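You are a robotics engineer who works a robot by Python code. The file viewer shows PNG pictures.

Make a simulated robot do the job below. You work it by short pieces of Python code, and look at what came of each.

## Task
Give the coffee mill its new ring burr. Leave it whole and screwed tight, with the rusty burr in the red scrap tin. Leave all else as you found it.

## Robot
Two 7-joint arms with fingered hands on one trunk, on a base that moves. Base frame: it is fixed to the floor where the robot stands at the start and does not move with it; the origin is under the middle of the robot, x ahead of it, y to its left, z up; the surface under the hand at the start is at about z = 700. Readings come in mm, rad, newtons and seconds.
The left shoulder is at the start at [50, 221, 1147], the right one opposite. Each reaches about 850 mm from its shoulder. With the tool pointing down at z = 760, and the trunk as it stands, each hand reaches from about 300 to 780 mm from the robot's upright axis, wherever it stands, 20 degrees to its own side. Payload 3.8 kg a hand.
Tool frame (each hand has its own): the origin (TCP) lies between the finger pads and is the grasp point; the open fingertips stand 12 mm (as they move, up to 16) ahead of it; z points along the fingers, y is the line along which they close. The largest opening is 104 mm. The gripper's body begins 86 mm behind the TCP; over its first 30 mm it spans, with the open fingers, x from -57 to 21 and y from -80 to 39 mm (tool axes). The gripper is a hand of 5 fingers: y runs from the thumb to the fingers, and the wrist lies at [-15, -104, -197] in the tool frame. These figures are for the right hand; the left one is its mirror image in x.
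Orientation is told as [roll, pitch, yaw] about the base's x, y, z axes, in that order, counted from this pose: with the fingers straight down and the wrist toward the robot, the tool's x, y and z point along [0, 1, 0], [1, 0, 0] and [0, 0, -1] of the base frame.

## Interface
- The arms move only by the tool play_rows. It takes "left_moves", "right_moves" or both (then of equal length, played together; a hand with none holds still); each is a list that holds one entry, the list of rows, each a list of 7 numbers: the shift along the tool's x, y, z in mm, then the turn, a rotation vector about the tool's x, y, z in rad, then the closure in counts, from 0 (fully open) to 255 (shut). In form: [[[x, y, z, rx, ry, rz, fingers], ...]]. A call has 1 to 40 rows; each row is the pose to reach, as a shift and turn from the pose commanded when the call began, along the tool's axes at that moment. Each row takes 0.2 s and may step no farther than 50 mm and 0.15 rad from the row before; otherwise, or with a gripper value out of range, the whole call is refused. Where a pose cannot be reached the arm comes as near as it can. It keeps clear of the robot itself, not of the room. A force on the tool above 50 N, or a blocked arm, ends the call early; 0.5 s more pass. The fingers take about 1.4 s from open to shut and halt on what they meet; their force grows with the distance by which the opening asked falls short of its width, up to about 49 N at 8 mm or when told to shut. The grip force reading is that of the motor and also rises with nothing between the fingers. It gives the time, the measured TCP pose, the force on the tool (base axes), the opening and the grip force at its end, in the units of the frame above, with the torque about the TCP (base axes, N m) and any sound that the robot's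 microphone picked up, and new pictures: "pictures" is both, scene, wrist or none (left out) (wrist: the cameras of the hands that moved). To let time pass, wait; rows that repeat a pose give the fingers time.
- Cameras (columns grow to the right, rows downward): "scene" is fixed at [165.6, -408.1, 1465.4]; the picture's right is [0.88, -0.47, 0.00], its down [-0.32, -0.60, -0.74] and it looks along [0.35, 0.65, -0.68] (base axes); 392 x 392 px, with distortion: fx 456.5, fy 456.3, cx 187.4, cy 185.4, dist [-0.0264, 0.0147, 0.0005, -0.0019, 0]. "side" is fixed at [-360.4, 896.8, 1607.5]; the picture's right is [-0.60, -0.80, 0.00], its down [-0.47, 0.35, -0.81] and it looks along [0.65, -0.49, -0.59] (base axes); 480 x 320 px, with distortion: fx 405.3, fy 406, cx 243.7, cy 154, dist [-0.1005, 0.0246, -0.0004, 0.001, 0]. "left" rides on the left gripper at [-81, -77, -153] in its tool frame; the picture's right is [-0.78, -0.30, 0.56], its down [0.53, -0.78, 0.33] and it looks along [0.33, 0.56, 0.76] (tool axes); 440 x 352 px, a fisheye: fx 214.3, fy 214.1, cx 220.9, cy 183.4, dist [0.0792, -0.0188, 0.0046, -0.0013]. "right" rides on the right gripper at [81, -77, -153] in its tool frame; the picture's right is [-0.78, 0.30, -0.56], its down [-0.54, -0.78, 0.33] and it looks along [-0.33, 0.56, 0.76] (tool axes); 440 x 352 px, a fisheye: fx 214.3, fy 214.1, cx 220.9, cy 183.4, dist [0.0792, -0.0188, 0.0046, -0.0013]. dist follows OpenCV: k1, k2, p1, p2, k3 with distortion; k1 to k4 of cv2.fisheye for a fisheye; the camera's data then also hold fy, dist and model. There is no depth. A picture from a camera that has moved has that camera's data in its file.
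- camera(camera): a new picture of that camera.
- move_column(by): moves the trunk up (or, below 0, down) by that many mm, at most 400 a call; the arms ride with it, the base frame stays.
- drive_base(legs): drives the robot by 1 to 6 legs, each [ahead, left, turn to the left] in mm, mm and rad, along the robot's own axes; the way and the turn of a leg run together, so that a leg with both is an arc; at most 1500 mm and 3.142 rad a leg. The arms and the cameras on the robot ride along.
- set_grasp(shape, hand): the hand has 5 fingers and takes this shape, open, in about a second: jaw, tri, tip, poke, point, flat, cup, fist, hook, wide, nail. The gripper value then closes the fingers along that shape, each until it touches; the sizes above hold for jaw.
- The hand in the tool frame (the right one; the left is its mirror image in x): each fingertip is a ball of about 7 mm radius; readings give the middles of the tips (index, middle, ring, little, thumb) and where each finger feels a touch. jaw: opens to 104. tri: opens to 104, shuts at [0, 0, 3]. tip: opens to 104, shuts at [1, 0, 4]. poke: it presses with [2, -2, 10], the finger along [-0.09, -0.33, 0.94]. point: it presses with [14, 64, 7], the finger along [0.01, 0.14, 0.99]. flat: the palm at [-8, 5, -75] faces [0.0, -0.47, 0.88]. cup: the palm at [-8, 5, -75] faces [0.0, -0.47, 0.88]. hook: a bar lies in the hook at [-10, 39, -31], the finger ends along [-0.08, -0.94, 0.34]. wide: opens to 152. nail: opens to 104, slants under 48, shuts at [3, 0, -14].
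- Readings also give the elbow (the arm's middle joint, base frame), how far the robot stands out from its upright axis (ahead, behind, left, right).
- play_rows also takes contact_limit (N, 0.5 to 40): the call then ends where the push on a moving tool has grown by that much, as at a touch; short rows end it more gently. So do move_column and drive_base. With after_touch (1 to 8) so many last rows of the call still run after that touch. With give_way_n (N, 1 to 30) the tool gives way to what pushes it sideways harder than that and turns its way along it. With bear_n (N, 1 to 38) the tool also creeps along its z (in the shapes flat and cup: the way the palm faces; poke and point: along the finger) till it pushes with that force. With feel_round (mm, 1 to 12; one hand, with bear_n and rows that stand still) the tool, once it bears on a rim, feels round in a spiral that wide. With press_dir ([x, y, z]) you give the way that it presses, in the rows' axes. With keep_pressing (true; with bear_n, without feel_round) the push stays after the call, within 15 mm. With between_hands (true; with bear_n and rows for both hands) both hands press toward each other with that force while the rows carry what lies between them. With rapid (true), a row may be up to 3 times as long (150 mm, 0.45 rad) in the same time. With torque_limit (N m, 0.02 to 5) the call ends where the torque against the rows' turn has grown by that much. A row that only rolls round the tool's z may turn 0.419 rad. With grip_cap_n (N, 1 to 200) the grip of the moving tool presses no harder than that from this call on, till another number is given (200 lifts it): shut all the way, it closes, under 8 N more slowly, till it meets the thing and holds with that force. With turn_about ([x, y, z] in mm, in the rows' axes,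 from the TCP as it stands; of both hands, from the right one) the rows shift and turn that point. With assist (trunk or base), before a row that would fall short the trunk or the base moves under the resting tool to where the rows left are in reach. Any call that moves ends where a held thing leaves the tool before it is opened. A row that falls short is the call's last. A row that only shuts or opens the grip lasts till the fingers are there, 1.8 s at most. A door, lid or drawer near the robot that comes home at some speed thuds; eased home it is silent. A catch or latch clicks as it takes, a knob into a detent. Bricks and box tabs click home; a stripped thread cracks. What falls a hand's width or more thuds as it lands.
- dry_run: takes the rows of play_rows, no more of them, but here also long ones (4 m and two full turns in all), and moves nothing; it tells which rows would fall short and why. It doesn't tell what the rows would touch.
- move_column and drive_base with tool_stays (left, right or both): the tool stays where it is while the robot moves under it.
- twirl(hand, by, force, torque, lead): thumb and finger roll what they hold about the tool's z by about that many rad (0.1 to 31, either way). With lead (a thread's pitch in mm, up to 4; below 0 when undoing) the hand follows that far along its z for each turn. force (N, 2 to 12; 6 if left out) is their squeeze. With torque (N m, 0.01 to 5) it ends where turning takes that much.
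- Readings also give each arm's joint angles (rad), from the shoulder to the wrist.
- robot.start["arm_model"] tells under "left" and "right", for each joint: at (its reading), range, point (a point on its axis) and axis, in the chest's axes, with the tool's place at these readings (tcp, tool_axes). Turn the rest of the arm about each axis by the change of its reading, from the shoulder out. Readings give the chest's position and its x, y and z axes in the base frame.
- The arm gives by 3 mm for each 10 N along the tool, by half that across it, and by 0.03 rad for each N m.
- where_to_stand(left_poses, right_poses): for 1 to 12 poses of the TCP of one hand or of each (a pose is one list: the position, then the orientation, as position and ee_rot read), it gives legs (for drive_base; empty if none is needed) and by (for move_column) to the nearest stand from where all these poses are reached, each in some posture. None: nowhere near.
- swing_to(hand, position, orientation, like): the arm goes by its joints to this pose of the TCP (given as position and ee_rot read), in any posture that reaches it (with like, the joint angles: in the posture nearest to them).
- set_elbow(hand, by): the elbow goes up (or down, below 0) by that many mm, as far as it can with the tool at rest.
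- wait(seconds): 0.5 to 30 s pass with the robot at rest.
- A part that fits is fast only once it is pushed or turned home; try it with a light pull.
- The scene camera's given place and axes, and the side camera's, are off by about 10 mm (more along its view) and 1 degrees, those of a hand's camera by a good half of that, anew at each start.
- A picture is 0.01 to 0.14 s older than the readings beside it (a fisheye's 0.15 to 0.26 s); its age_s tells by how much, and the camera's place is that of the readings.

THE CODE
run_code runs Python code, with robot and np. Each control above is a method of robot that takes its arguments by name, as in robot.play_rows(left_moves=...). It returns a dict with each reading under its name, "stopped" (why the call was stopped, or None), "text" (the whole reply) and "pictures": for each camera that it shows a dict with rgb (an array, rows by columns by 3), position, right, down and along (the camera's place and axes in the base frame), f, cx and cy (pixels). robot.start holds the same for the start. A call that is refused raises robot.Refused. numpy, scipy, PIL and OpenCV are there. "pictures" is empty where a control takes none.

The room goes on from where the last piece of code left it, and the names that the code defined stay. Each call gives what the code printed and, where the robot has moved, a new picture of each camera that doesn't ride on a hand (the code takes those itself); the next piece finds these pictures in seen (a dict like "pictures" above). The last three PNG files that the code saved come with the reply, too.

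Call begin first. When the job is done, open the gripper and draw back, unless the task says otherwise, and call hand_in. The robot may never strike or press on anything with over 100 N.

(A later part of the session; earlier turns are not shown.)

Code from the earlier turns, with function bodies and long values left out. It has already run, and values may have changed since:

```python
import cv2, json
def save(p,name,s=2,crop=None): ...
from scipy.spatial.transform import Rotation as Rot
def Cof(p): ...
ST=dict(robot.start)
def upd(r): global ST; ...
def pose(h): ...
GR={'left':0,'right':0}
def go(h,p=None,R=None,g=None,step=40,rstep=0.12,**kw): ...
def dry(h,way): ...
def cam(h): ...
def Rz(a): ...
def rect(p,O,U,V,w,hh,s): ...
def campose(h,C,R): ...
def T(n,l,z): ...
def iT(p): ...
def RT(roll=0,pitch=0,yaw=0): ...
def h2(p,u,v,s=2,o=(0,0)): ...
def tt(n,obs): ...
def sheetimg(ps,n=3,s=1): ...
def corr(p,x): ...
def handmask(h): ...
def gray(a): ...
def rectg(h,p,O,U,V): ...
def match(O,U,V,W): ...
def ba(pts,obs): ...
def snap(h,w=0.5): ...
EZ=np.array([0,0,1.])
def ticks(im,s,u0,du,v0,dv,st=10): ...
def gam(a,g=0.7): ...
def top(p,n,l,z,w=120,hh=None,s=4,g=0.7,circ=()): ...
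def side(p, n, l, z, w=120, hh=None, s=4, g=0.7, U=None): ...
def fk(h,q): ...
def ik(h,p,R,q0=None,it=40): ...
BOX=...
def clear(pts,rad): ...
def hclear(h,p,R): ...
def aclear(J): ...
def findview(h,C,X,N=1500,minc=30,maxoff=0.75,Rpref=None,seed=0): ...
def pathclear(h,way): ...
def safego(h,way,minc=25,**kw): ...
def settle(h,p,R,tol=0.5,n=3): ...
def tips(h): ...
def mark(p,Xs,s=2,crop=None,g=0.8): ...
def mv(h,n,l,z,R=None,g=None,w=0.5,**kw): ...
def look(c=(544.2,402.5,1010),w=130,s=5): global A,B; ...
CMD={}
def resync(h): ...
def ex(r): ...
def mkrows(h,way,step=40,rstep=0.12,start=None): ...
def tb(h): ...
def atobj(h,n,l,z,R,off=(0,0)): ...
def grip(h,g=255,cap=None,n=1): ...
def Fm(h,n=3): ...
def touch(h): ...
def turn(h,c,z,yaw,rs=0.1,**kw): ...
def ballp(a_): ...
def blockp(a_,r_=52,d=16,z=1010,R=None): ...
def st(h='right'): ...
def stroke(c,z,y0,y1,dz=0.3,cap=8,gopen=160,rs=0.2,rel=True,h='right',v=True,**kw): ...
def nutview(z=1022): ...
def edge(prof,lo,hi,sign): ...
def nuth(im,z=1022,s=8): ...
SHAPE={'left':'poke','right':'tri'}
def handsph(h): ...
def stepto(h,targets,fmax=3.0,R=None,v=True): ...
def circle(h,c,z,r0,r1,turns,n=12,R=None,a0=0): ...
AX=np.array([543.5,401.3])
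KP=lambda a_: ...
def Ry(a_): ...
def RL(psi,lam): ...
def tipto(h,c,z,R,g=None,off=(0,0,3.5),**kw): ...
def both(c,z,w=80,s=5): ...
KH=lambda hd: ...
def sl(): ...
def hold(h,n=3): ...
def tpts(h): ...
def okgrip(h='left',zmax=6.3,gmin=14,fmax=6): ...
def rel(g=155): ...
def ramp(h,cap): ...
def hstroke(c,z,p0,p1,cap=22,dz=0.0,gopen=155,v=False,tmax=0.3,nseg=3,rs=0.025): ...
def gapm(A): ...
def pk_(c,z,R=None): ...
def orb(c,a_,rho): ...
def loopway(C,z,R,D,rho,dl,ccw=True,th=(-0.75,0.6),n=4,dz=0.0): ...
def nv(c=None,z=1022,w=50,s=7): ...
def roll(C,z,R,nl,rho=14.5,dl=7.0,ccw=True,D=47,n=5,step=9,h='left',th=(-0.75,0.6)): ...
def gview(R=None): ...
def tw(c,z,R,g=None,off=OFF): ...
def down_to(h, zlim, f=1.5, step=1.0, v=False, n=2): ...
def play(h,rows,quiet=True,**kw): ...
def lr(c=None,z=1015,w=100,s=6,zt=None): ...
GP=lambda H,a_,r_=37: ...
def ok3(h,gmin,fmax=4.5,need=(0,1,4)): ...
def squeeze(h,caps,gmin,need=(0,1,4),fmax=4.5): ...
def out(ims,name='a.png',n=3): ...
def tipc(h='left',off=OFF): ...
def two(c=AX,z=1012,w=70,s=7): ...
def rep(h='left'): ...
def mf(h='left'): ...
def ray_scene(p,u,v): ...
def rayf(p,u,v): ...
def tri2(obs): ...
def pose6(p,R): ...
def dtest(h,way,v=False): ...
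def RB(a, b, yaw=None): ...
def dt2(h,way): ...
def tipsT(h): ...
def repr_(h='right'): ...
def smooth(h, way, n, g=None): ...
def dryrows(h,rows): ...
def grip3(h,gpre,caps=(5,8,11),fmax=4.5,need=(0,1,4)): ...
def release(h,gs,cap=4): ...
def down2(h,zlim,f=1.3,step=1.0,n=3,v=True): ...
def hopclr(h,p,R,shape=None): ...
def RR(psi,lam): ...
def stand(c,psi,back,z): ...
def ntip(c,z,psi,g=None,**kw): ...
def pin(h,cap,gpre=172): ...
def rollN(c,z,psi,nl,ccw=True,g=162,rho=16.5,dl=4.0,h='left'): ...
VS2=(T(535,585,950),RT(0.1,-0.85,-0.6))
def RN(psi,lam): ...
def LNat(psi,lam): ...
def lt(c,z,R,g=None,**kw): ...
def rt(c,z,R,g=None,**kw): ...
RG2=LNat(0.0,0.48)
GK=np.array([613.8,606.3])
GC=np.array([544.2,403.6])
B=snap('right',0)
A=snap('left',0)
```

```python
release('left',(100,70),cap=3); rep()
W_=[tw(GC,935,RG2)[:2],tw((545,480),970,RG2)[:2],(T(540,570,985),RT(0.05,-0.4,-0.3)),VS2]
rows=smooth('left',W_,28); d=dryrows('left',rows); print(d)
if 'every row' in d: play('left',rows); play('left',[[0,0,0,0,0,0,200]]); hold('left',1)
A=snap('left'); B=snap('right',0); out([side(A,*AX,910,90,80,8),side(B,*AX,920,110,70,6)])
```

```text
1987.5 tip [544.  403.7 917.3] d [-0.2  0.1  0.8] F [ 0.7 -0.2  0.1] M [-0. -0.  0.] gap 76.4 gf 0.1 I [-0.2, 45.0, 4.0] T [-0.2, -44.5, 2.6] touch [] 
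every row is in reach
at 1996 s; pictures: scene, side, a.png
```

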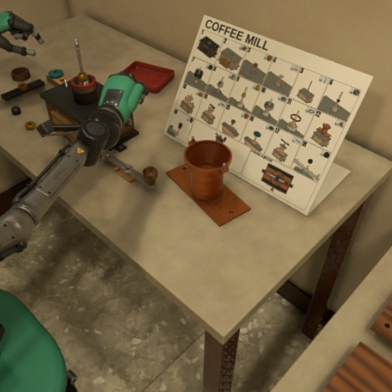

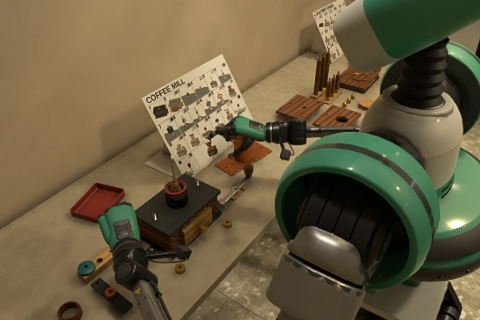

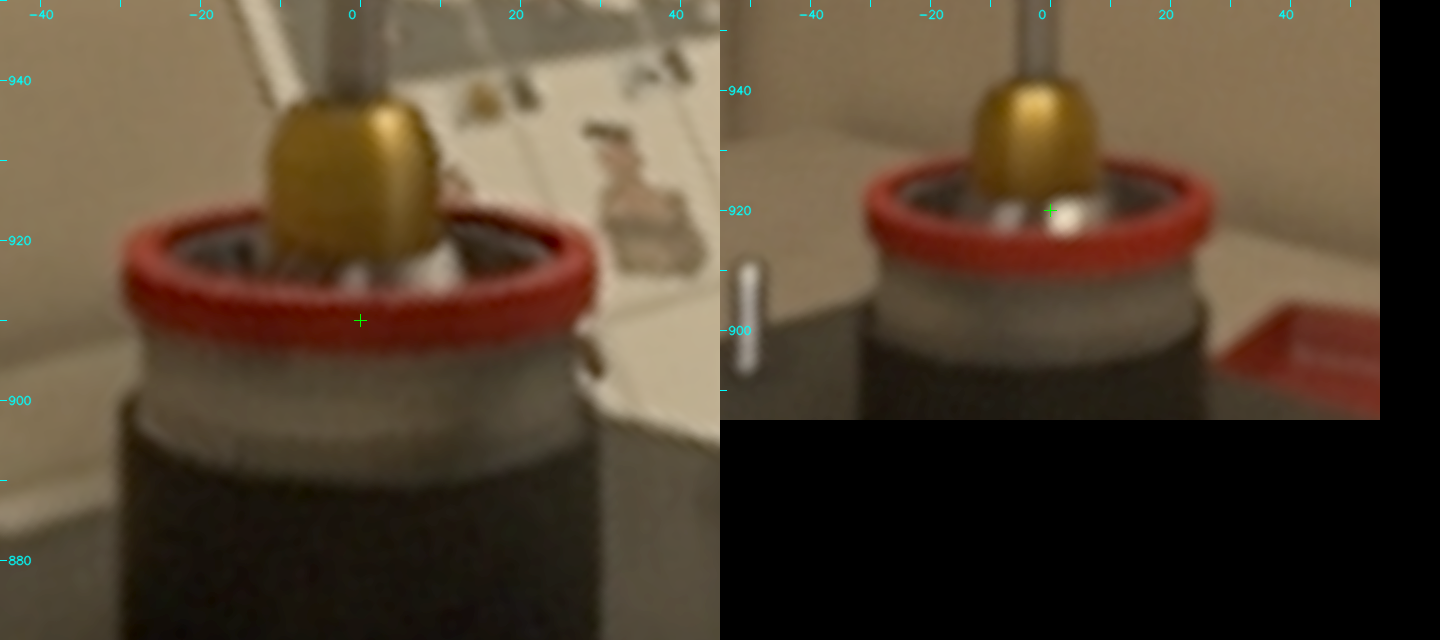

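```python
rows=smooth('right',[(T(520,170,1000),RT(0,-0.3,0.2)),(T(610,-30,990),RT(0,0,0.0))],20); d=dryrows('right',rows); print(d)
play('right',rows); hold('right',1)
r=robot.set_grasp(shape='tri',hand='right'); upd(r); resync('right'); GR['right']=0; SHAPE['right']='tri'
B=snap('right'); print(iT(B['position']))
out([top(B,580,33,784,240,130,4),top(B,580,33,880.5,240,130,4,circ=(50,))],n=1)
```

```text
every row is in reach
[ 536.    52.9 1138.8]
at 2002 s; pictures: scene, side, a.png
```

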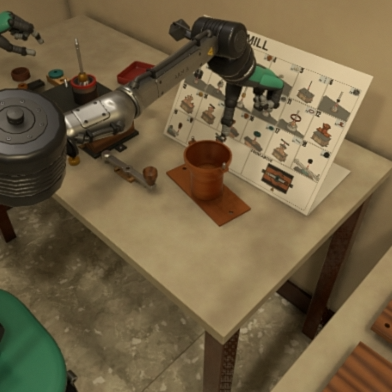

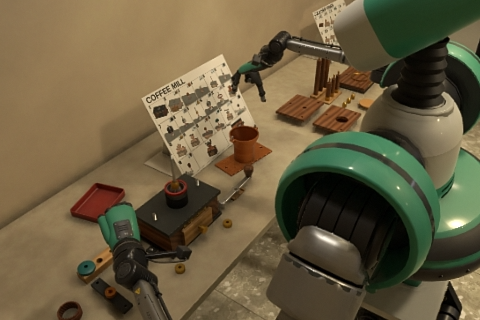

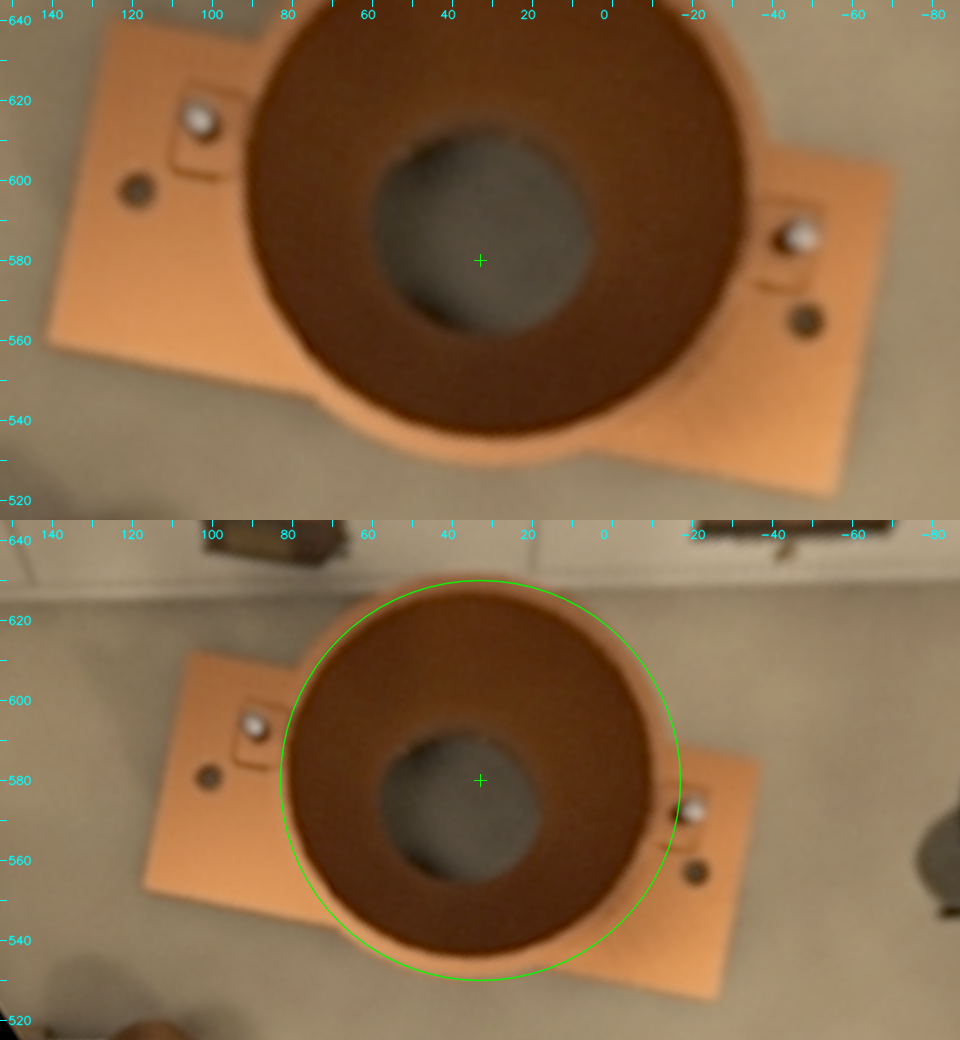

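```python
import inspect
print(BOX)
a=robot.camera(camera='scene')['pictures']['scene']; b=robot.camera(camera='side')['pictures']['side']
save(a,'a.png',2.5); save(b,'b.png',2.5)
```

```text
{'base': ([475, 295, 770], [613, 510, 878]), 'hop': ([510, 368, 870], [577, 435, 945]), 'crank': ([535, 393, 970], [552, 410, 1030]), 'table': ([350, -170, 700], [950, 1000, 778]), 'rack': ([600, 575, 770], [636, 690, 800]), 'tin': ([740, 420, 770], [870, 570, 800]), 'sheet': ([665, -170, 770], [800, 255, 1045]), 'crankp': ([482, 108, 780], [508, 288, 845]), 'bridgep': ([450, 665, 780], [576, 698, 808]), 'hopp': ([530, -70, 775], [640, 140, 895]), 'studs': ([538, 312, 870], [550, 492, 895])}
at 2004 s; pictures: a.png, b.png
```

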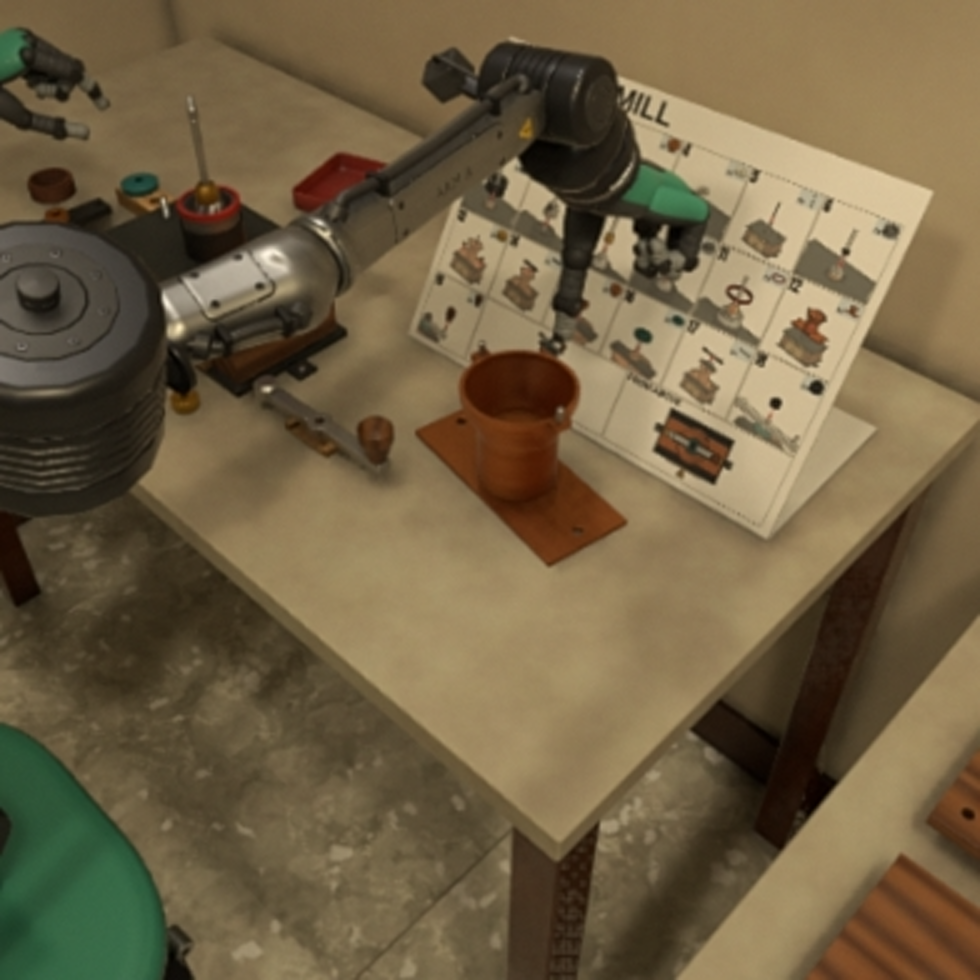

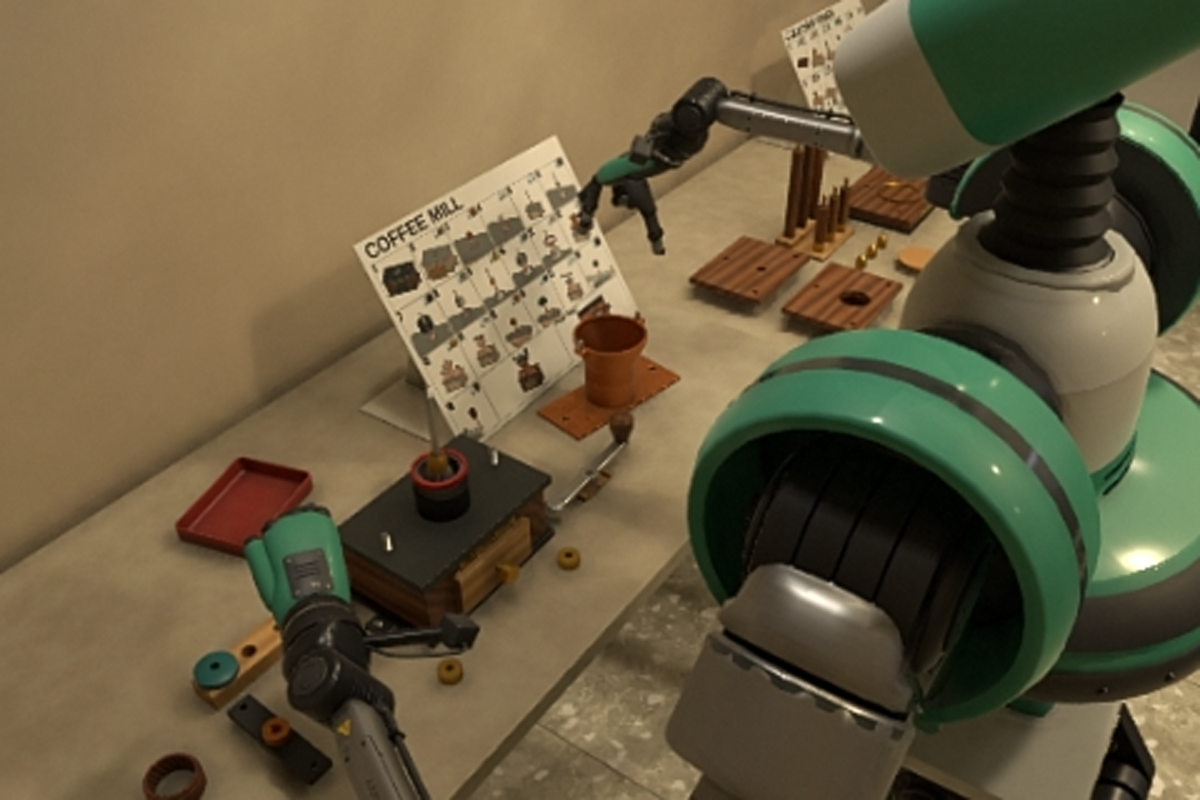

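```python
HC=np.array([581.3,35.0]); HPS=-1.19
hdir=lambda psi: np.array([-np.sin(psi),np.cos(psi)])
print(hdir(HPS), iT(RN(HPS,1.05)[:,2]), ST['right_fingertips'], ST['right_joint angles'])
pre=HC-95*hdir(HPS)
way=[(T(520,-20,990),RN(-0.6,0.5),0),(T(*pre,930),RN(HPS,1.05),0),(T(*pre,850),RN(HPS,1.05),0)]
pathclear('right',way); dry('right',way)
```

```text
[0.9 0.4] [ 0.8  0.3 -0.5] [[7.7, 56.2, 4.2], [-7.7, 58.4, 4.6], [-25.2, -7.4, -56.5], [-36.0, -7.9, -62.1], [0.6, -59.0, 0.2]] [1.014, 1.025, -0.906, 1.271, 1.141, -0.972, 0.171]
clear hand -9 sheet arm 114 table ikerr 0.002
every row is in reach
right fingertips at the last pose, as now bent (base frame): [[510.0, 111.0, 855.0], [506.0, 104.0, 840.0], [417.0, 117.0, 856.0], [408.0, 111.0, 849.0], [431.0, 196.0, 849.0]]
at 2007 s; pictures: scene, side
```

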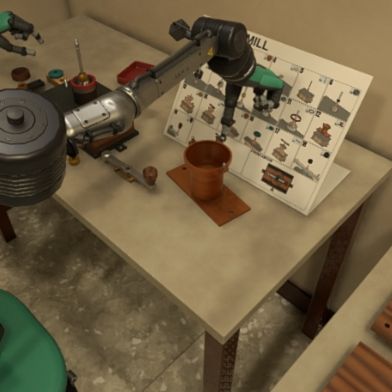

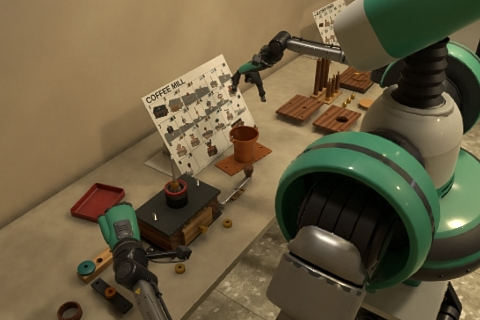

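```python
go('right',T(540,-30,990),RT(0,0,0))
r=safego('right',way,minc=20)
hold('right',3); repr_()
B=snap('right',0); out([gam(cv2.resize(B['rgb'],None,fx=2,fy=2),0.7)],'a.png')
print(ST['right_joint angles'])
```

```text
clear hand 1 hopp arm 114 table ikerr 0.002
NOT MOVED
2011.0 tcp [539.4 -29.8 988.6] d [-0.6  0.2 -1.4] mF [0.2 0.1 0.1] M [0.01, 0.01, -0.01] gap 96.4 gf 0.0 tips [[8.2, 57.0, 3.3], [-7.7, 58.4, 4.6], [0.6, -59.0, 0.2]] 
     touch [] 
[0.846, 1.281, -0.88, 1.604, 1.18, -0.911, 0.328]
at 2011 s; pictures: scene, side, a.png
```

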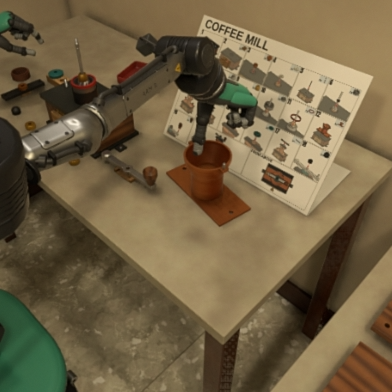

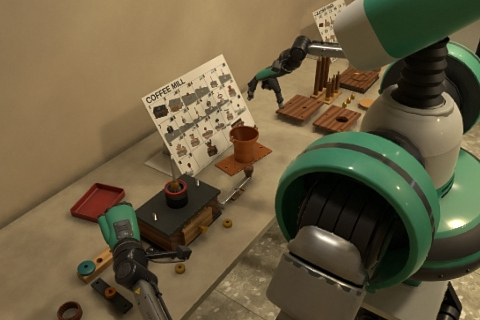

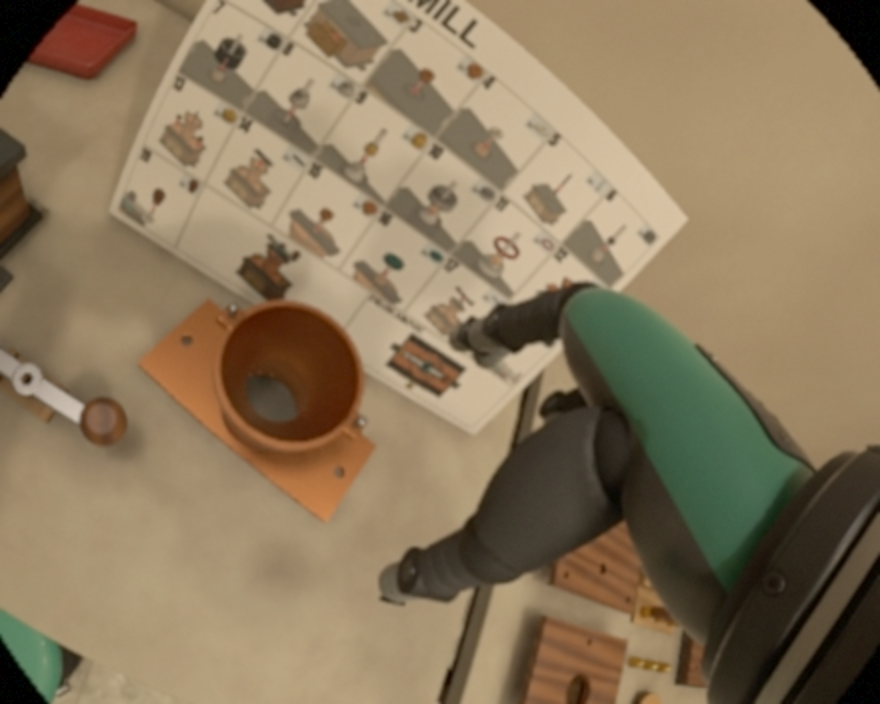

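```python
r=safego('right',way,minc=-5,step=25)
hold('right',3); repr_()
B=snap('right',0); out([gam(cv2.resize(B['rgb'],None,fx=2,fy=2),0.7), top(B,*HC,784,220,220,3,circ=(34,))],'a.png')
print(ST['right_joint angles'], tipsT('right'))
```

```text
clear hand 2 hopp arm 114 table ikerr 0.001
2018.4 tcp [493.2   1.1 850.5] d [0.1 1.4 0.5] mF [-0.1  0.3 -0.1] M [0.0, -0.01, 0.0] gap 96.4 gf 0.0 tips [[8.2, 57.0, 3.3], [-7.7, 58.4, 4.6], [0.6, -59.0, 0.2]] 
     touch [] 
[-0.244, 0.859, -0.251, 1.744, -0.6, -0.6, 2.826] [array([521. , -49.2, 855.8]), array([515.2, -53. , 841.4]), array([433.4, -15.1, 856.8]), array([423.7, -18.5, 850.2]), array([471.6,  56. , 851.1])]
at 2019 s; pictures: scene, side, a.png
```

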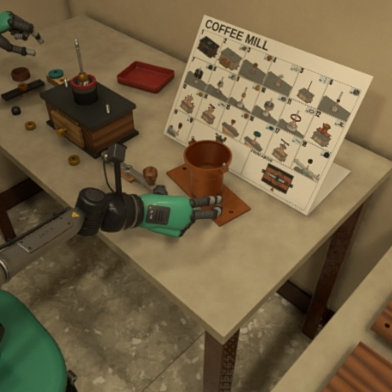

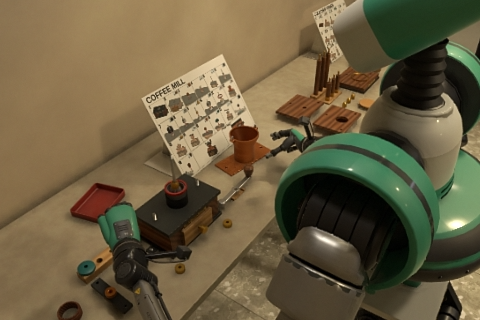

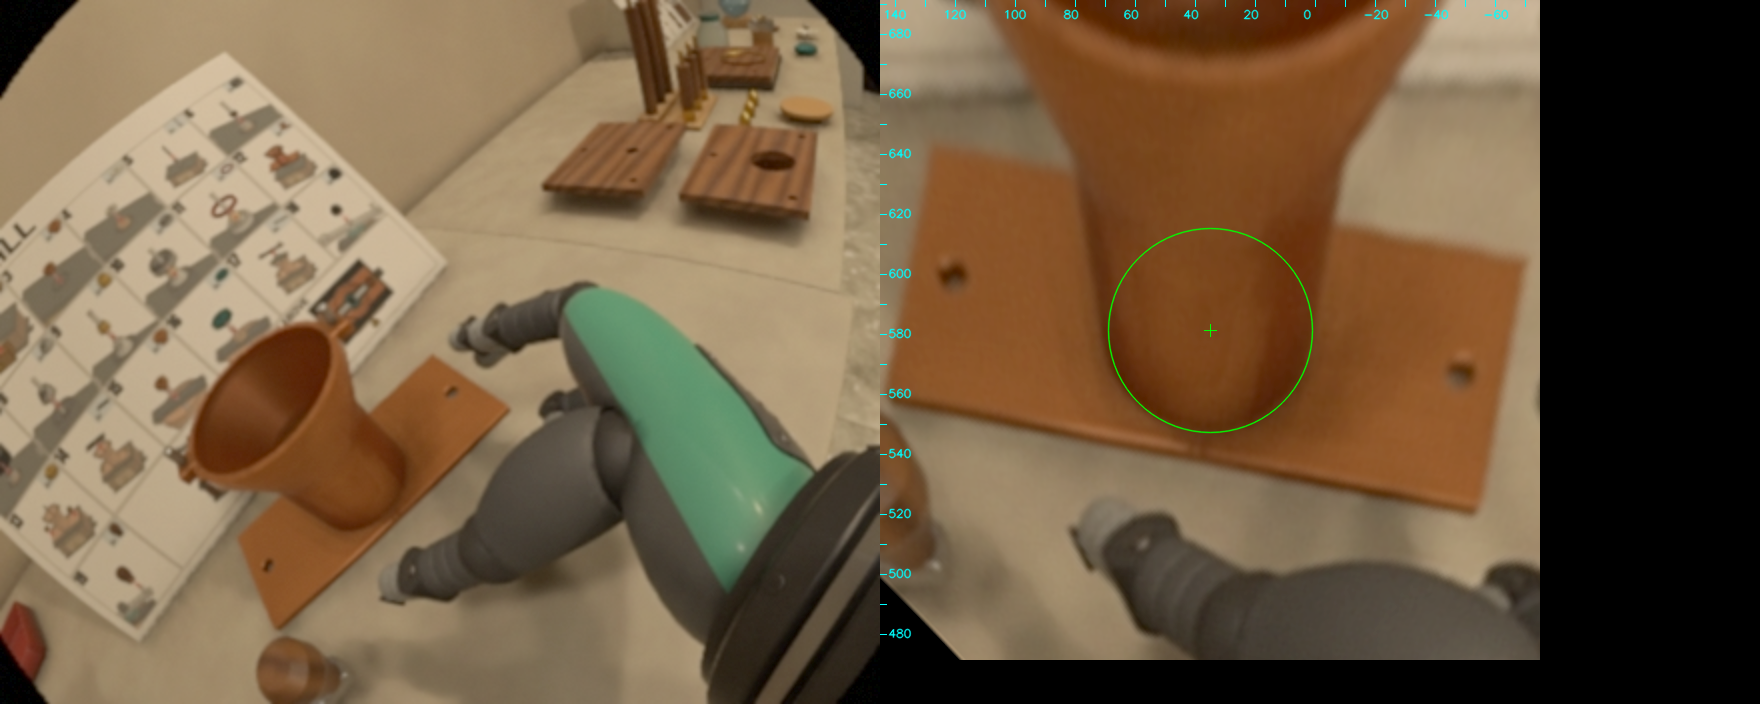

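```python
print([ (j['range']) for j in robot.start['arm_model']['right']['joints']] if 'joints' in robot.start['arm_model']['right'] else robot.start['arm_model']['right'])
HG=HC-4*hdir(HPS); MG=np.array(AX)-4*hdir(-1.0)
way=[(T(*pre,820),RN(HPS,1.05),0),(T(*HG,820),RN(HPS,1.05),0),(T(*HG,850),RN(HPS,1.05),0),(T(540,35,950),RN(HPS,1.05),0),(T(520,60,1090),RN(HPS,1.05),0),(T(*MG,1090),RN(-1.0,1.05),0),(T(*MG,914),RN(-1.0,1.05),0),(T(*(MG-90*hdir(-1.0)),920),RN(-1.0,1.05),0)]
dry('right',way)
q=ST['right_joint angles']
p0,Ra=pose('right')
for i,row in enumerate(mkrows('right',way,25,0.1)):
    p=p0+Ra@row[:3]; R=Ra@Rot.from_rotvec(row[3:6]).as_matrix(); q,e,J=ik('right',p,R,q)
    if i%3==0: print(np.round(iT(p)),np.round(q,2).tolist(),round(e,3))
```

```text
{'at': [0.59411, 0.33982, -0.32568, 1.90468, 0.25133, -1.60361, 0.40527], 'range': [[-1.15192, 2.96706], [-0.40143, 2.56563], [-2.56563, 2.56563], [0.03491, 2.51327], [-2.86234, 2.86234], [-2.00713, 2.00713], [-3.00197, 3.00197]], 'point': [[39.7, -152.1, 0.2], [39.7, -221.1, 0.2], [85.9, -250.3, -68.2], [218.8, -309.6, -214.8], [307.4, -274.6, -161.6], [446.8, -186.6, -11.4], [485.7, -186.6, -50.2]], 'axis': [[0.0, -1.0, 0.0], [-0.8285, 0.0, -0.56], [0.5279, -0.3334, -0.7811], [0.0882, -0.8932, 0.4408], [0.625, 0.3942, 0.6737], [0.2784, -0.9189, 0.2795], [0.7084, -0.0001, -0.7058]], 'slides': [False, False, False, False, False, False, False], 'tcp': [578.0, -171.7, -191.9], 'tool_axes': [[-0.0002, 1.0, -0.0002], [0.99, 0.0002, 0.141], [0.141, -0.0002, -0.99]]}
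every row is in reach
right fingertips at the last pose, as now bent (base frame): [[382.0, 444.0, 926.0], [379.0, 438.0, 911.0], [290.0, 433.0, 927.0], [282.0, 425.0, 920.0], [289.0, 514.0, 920.0]]
[493.   1. 836.] [-0.23, 0.82, -0.26, 1.69, -0.65, -0.57, 2.85] 0.0
[535.  18. 821.] [-0.04, 0.72, -0.36, 1.54, -0.65, -0.55, 2.78] 0.0
[578.  35. 836.] [0.12, 0.68, -0.43, 1.47, -0.56, -0.58, 2.68] 0.0
[563.  36. 891.] [0.06, 0.82, -0.4, 1.7, -0.39, -0.71, 2.61] 0.0
[540.  36. 951.] [-0.04, 0.98, -0.32, 1.94, -0.24, -0.84, 2.58] 0.0
[ 530.   49. 1021.] [-0.04, 1.12, -0.24, 2.13, -0.07, -0.98, 2.54] 0.0
[ 520.   61. 1091.] [-0.01, 1.23, -0.14, 2.27, 0.13, -1.12, 2.49] 0.0
[ 524.  133. 1091.] [0.25, 1.0, -0.4, 2.3, 0.02, -1.29, 2.38] 0.0
[ 528.  206. 1091.] [0.41, 0.79, -0.59, 2.28, -0.11, -1.42, 2.31] 0.0
[ 533.  279. 1091.] [0.53, 0.59, -0.75, 2.21, -0.22, -1.51, 2.28] 0.0
[ 537.  352. 1091.] [0.62, 0.39, -0.88, 2.09, -0.31, -1.56, 2.27] 0.0
[ 539.  400. 1070.] [0.64, 0.28, -0.97, 1.97, -0.38, -1.54, 2.31] 0.0
[ 539.  400. 1004.] [0.56, 0.31, -1.03, 1.87, -0.46, -1.41, 2.43] 0.0
[539. 400. 938.] [0.5, 0.31, -1.08, 1.73, -0.55, -1.3, 2.57] 0.0
[501. 376. 919.] [0.41, 0.42, -1.1, 1.85, -0.61, -1.31, 2.62] 0.0
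at 2021 s; pictures: scene, side
```

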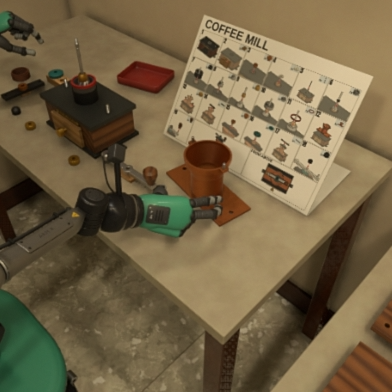

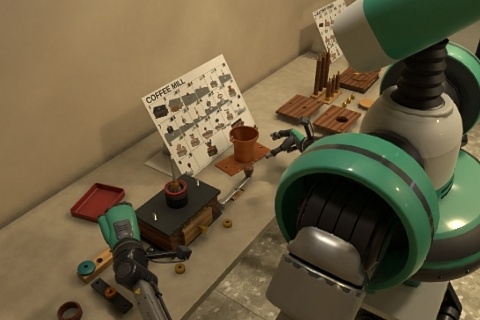

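```python
go('right',T(*pre,820),RN(HPS,1.05),0,step=20)
r=go('right',T(*(HG+np.array([0,-0.7])),820),RN(HPS,1.05),0,step=15,contact_limit=4)
hold('right',3); repr_()
B=snap('right',0); out([gam(cv2.resize(B['rgb'],None,fx=2,fy=2),0.7), top(B,*HC,784,220,220,3,circ=(34,))],'a.png')
print(tipsT('right'))
```

```text
2028.3 tcp [576.   34.  819.6] d [-1.6  1.2 -0.4] mF [-0. -0.  0.] M [-0.03, -0.02, 0.02] gap 96.4 gf 0.1 tips [[8.2, 57.0, 3.3], [-7.7, 58.4, 4.6], [0.6, -59.0, 0.2]] 
     touch [] 
[array([603.8, -16.3, 824.9]), array([598. , -20.1, 810.5]), array([516.2,  17.8, 825.9]), array([506.5,  14.4, 819.3]), array([554.4,  88.9, 820.2])]
at 2028 s; pictures: scene, side, a.png
```

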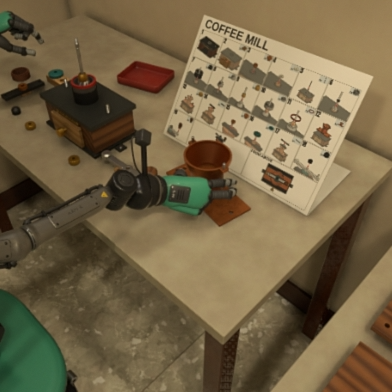

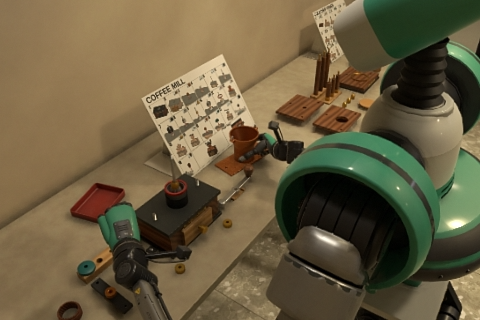

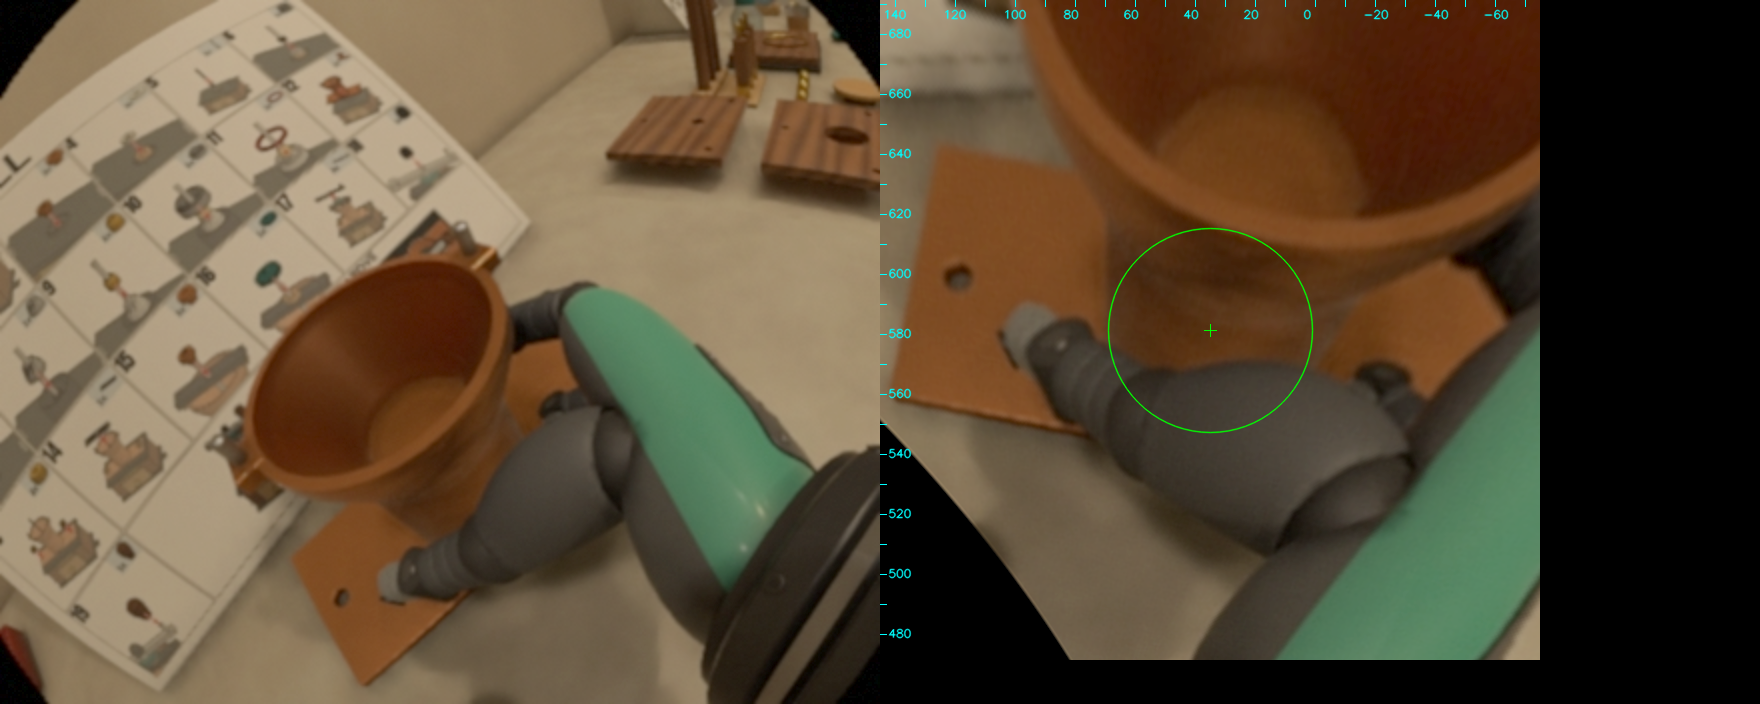

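```python
p,R=CMD['right']; go('right',p+T(*(1.8*hdir(HPS)),0),R,0)
ok=grip3('right',60,(5,9,16),fmax=6)
print(ok,tipsT('right'))
B=snap('right',0); HB0=B; out([gam(cv2.resize(B['rgb'],None,fx=2,fy=2),0.7), top(B,*HC,784,220,220,3,circ=(34,))],'a.png')
```

```text
2037.7 tcp [577.8  33.9 819.7] d [-1.5  0.4 -0.3] mF [-0.  -0.2 -0.1] M [-0.01, 0.01, 0.08] gap 61.8 gf 16.2 tips [[7.9, 38.6, 3.6], [-8.8, 39.0, 4.4], [-0.3, -38.9, 2.8]] 
     touch [(0, [7.3, 34.4, 4.6]), (1, [-9.0, 33.6, 5.2]), (4, [0.3, -34.9, 3.4])] 
True [array([598.8,   0.7, 824.6]), array([591.9,  -2.5, 809.8]), array([511.6,  12.5, 829.6]), array([502.3,   8.6, 822.7]), array([565.2,  70.8, 818.2])]
at 2038 s; pictures: scene, side, a.png
```

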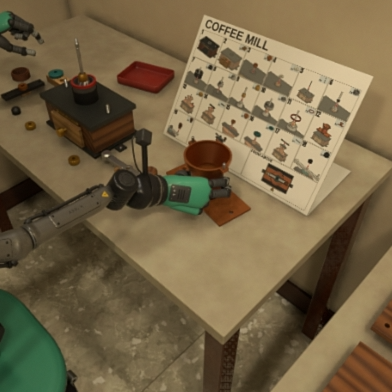

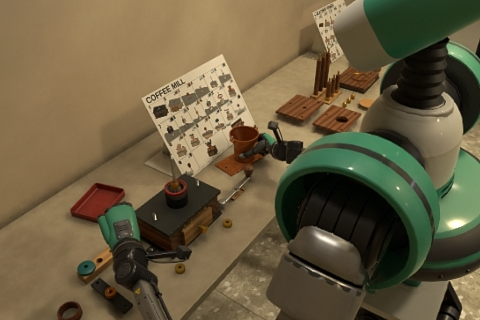

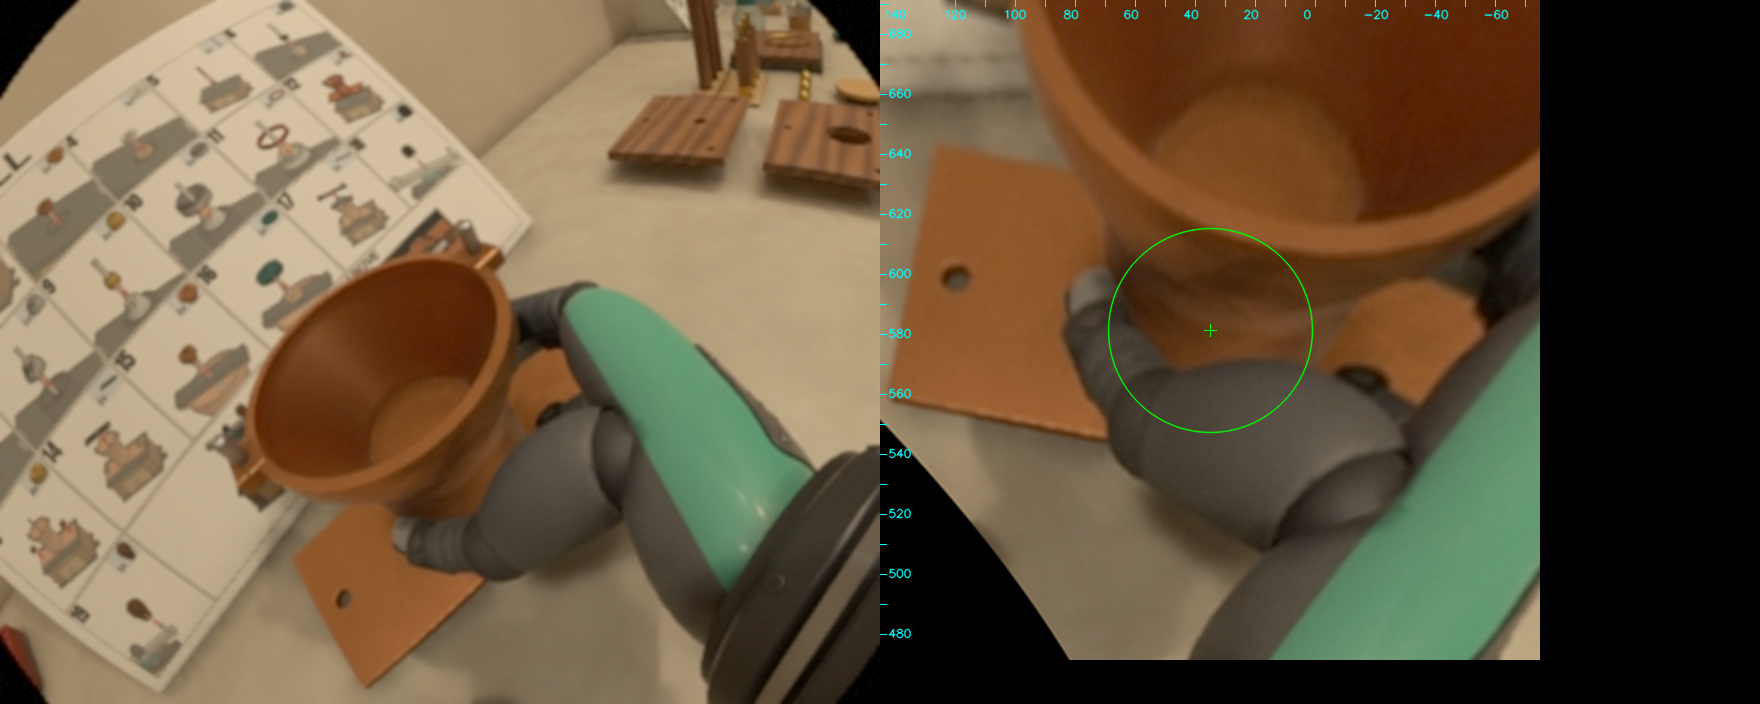

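```python
p,R=CMD['right']; HP0=(p.copy(),R.copy())
go('right',p+EZ*6,R,step=2); hold('right',3); repr_()
go('right',p+EZ*18,R,step=4); hold('right',4); repr_()
B=snap('right',0); HB1=B
a=HB0['raw']['rgb']; b=B['raw']['rgb']
ov=np.dstack([cv2.cvtColor(a,cv2.COLOR_RGB2GRAY),cv2.cvtColor(b,cv2.COLOR_RGB2GRAY),cv2.cvtColor(b,cv2.COLOR_RGB2GRAY)])
out([gam(cv2.resize(b[90:352,80:320],None,fx=3.5,fy=3.5,interpolation=cv2.INTER_CUBIC),0.7),gam(cv2.resize(ov[90:352,80:320],None,fx=3.5,fy=3.5,interpolation=cv2.INTER_CUBIC),0.7)],'a.png')
```

```text
2039.3 tcp [578.1  34.4 823.2] d [-1.1  0.9 -2.8] mF [-0.   0.2 -5.3] M [-0.03, 0.0, 0.02] gap 61.1 gf 16.2 tips [[7.8, 37.5, 4.2], [-8.8, 39.0, 4.4], [-2.0, -39.0, 4.5]] 
     touch [(0, [7.6, 33.4, 4.4]), (1, [-9.4, 34.8, 3.5]), (4, [-2.1, -33.9, 3.6])] 
2042.0 tcp [578.6  34.9 837.5] d [-0.6  1.4 -0.5] mF [ 0.1 -0.  -5.5] M [-0.01, 0.04, 0.0] gap 61.8 gf 15.8 tips [[8.2, 38.5, 4.8], [-8.8, 39.0, 4.4], [-0.2, -38.4, 2.3]] 
     touch [(0, [7.7, 34.4, 3.9]), (1, [-9.1, 33.8, 4.2]), (4, [0.3, -34.4, 3.1])]
at 2042 s; pictures: scene, side, a.png
```

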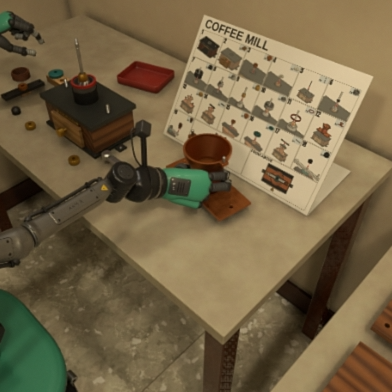

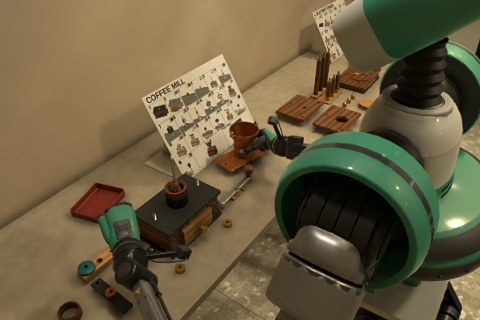

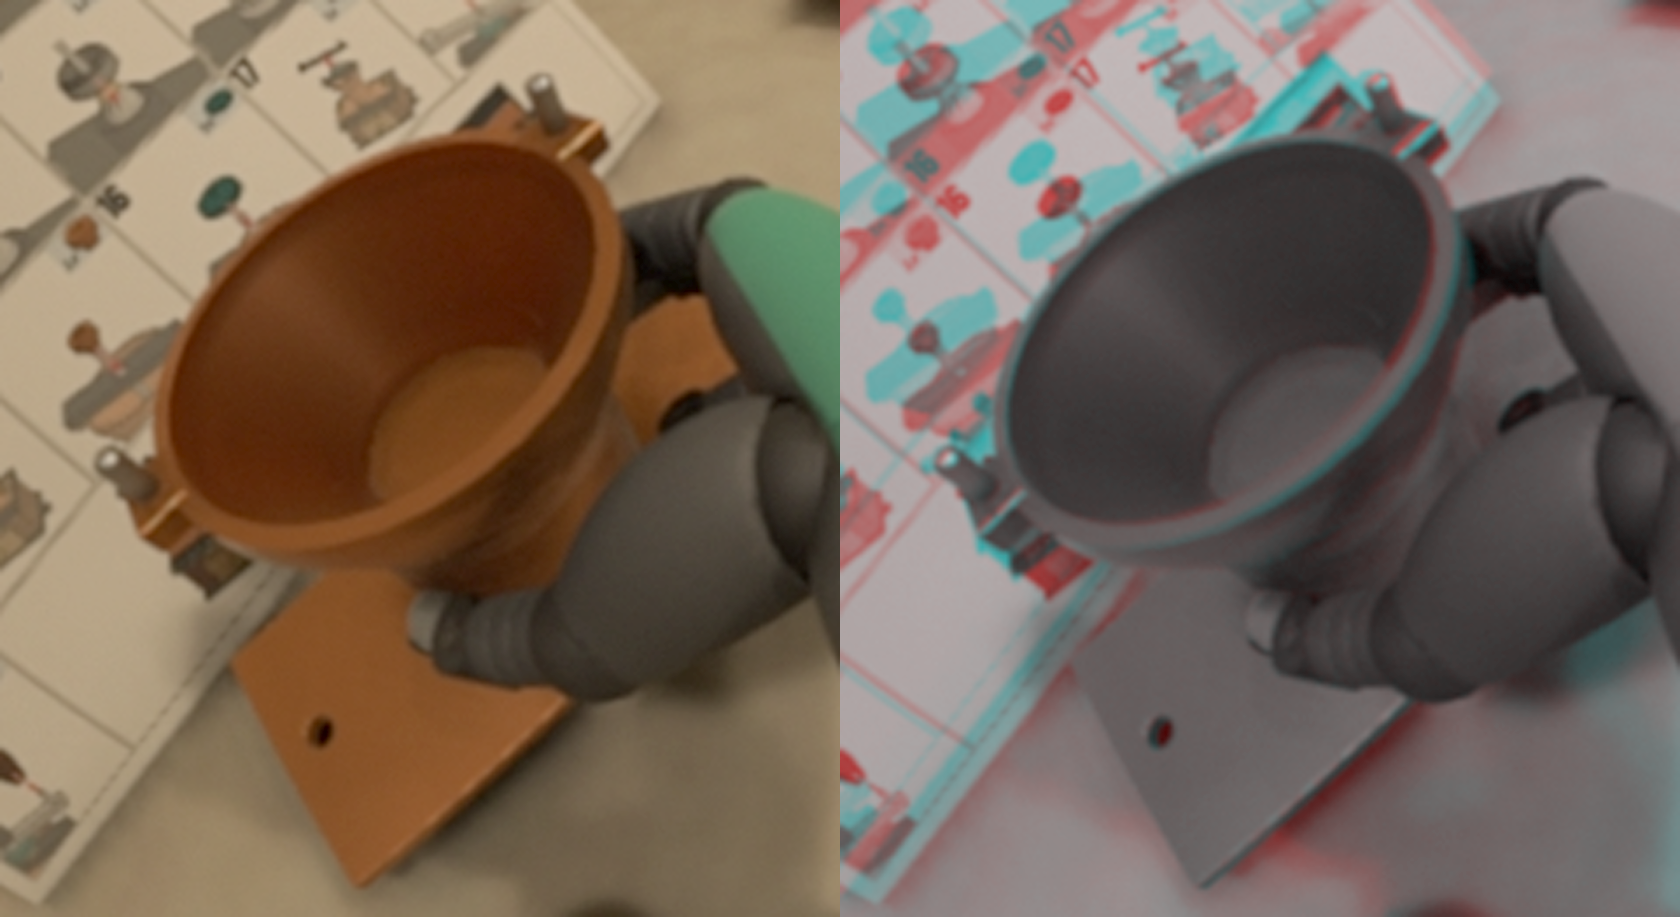

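```python
MG=np.array([543.5,402.0])-4*hdir(-1.0)
way=[(T(565,35,900),RN(HPS,1.05)),(T(545,45,1000),RN(HPS,1.05)),(T(535,90,1085),RN(HPS,1.05)),(T(537,200,1095),RN(-1.1,1.05)),(T(*MG,1095),RN(-0.998,1.05))]
rows=smooth('right',way,36); print(dryrows('right',rows))
r=play('right',rows); hold('right',4); repr_()
A=snap('left',0); B=snap('right',0)
out([gam(cv2.resize(A['rgb'],None,fx=2,fy=2),0.7),gam(cv2.resize(B['rgb'],None,fx=2,fy=2),0.7)],'a.png')
```

```text
every row is in reach
2050.4 tcp [ 540.4  400.4 1096.5] d [0.3 0.6 1.5] mF [ 0.4 -0.2 -5.8] M [-0.03, 0.03, 0.01] gap 61.6 gf 15.7 tips [[7.7, 38.0, 3.7], [-8.8, 39.0, 4.4], [-1.0, -39.6, 3.5]] 
     touch [(0, [7.3, 33.5, 3.8]), (1, [-9.4, 34.2, 4.3]), (4, [-0.7, -34.0, 3.0])]
at 2050 s; pictures: scene, side, a.png
```

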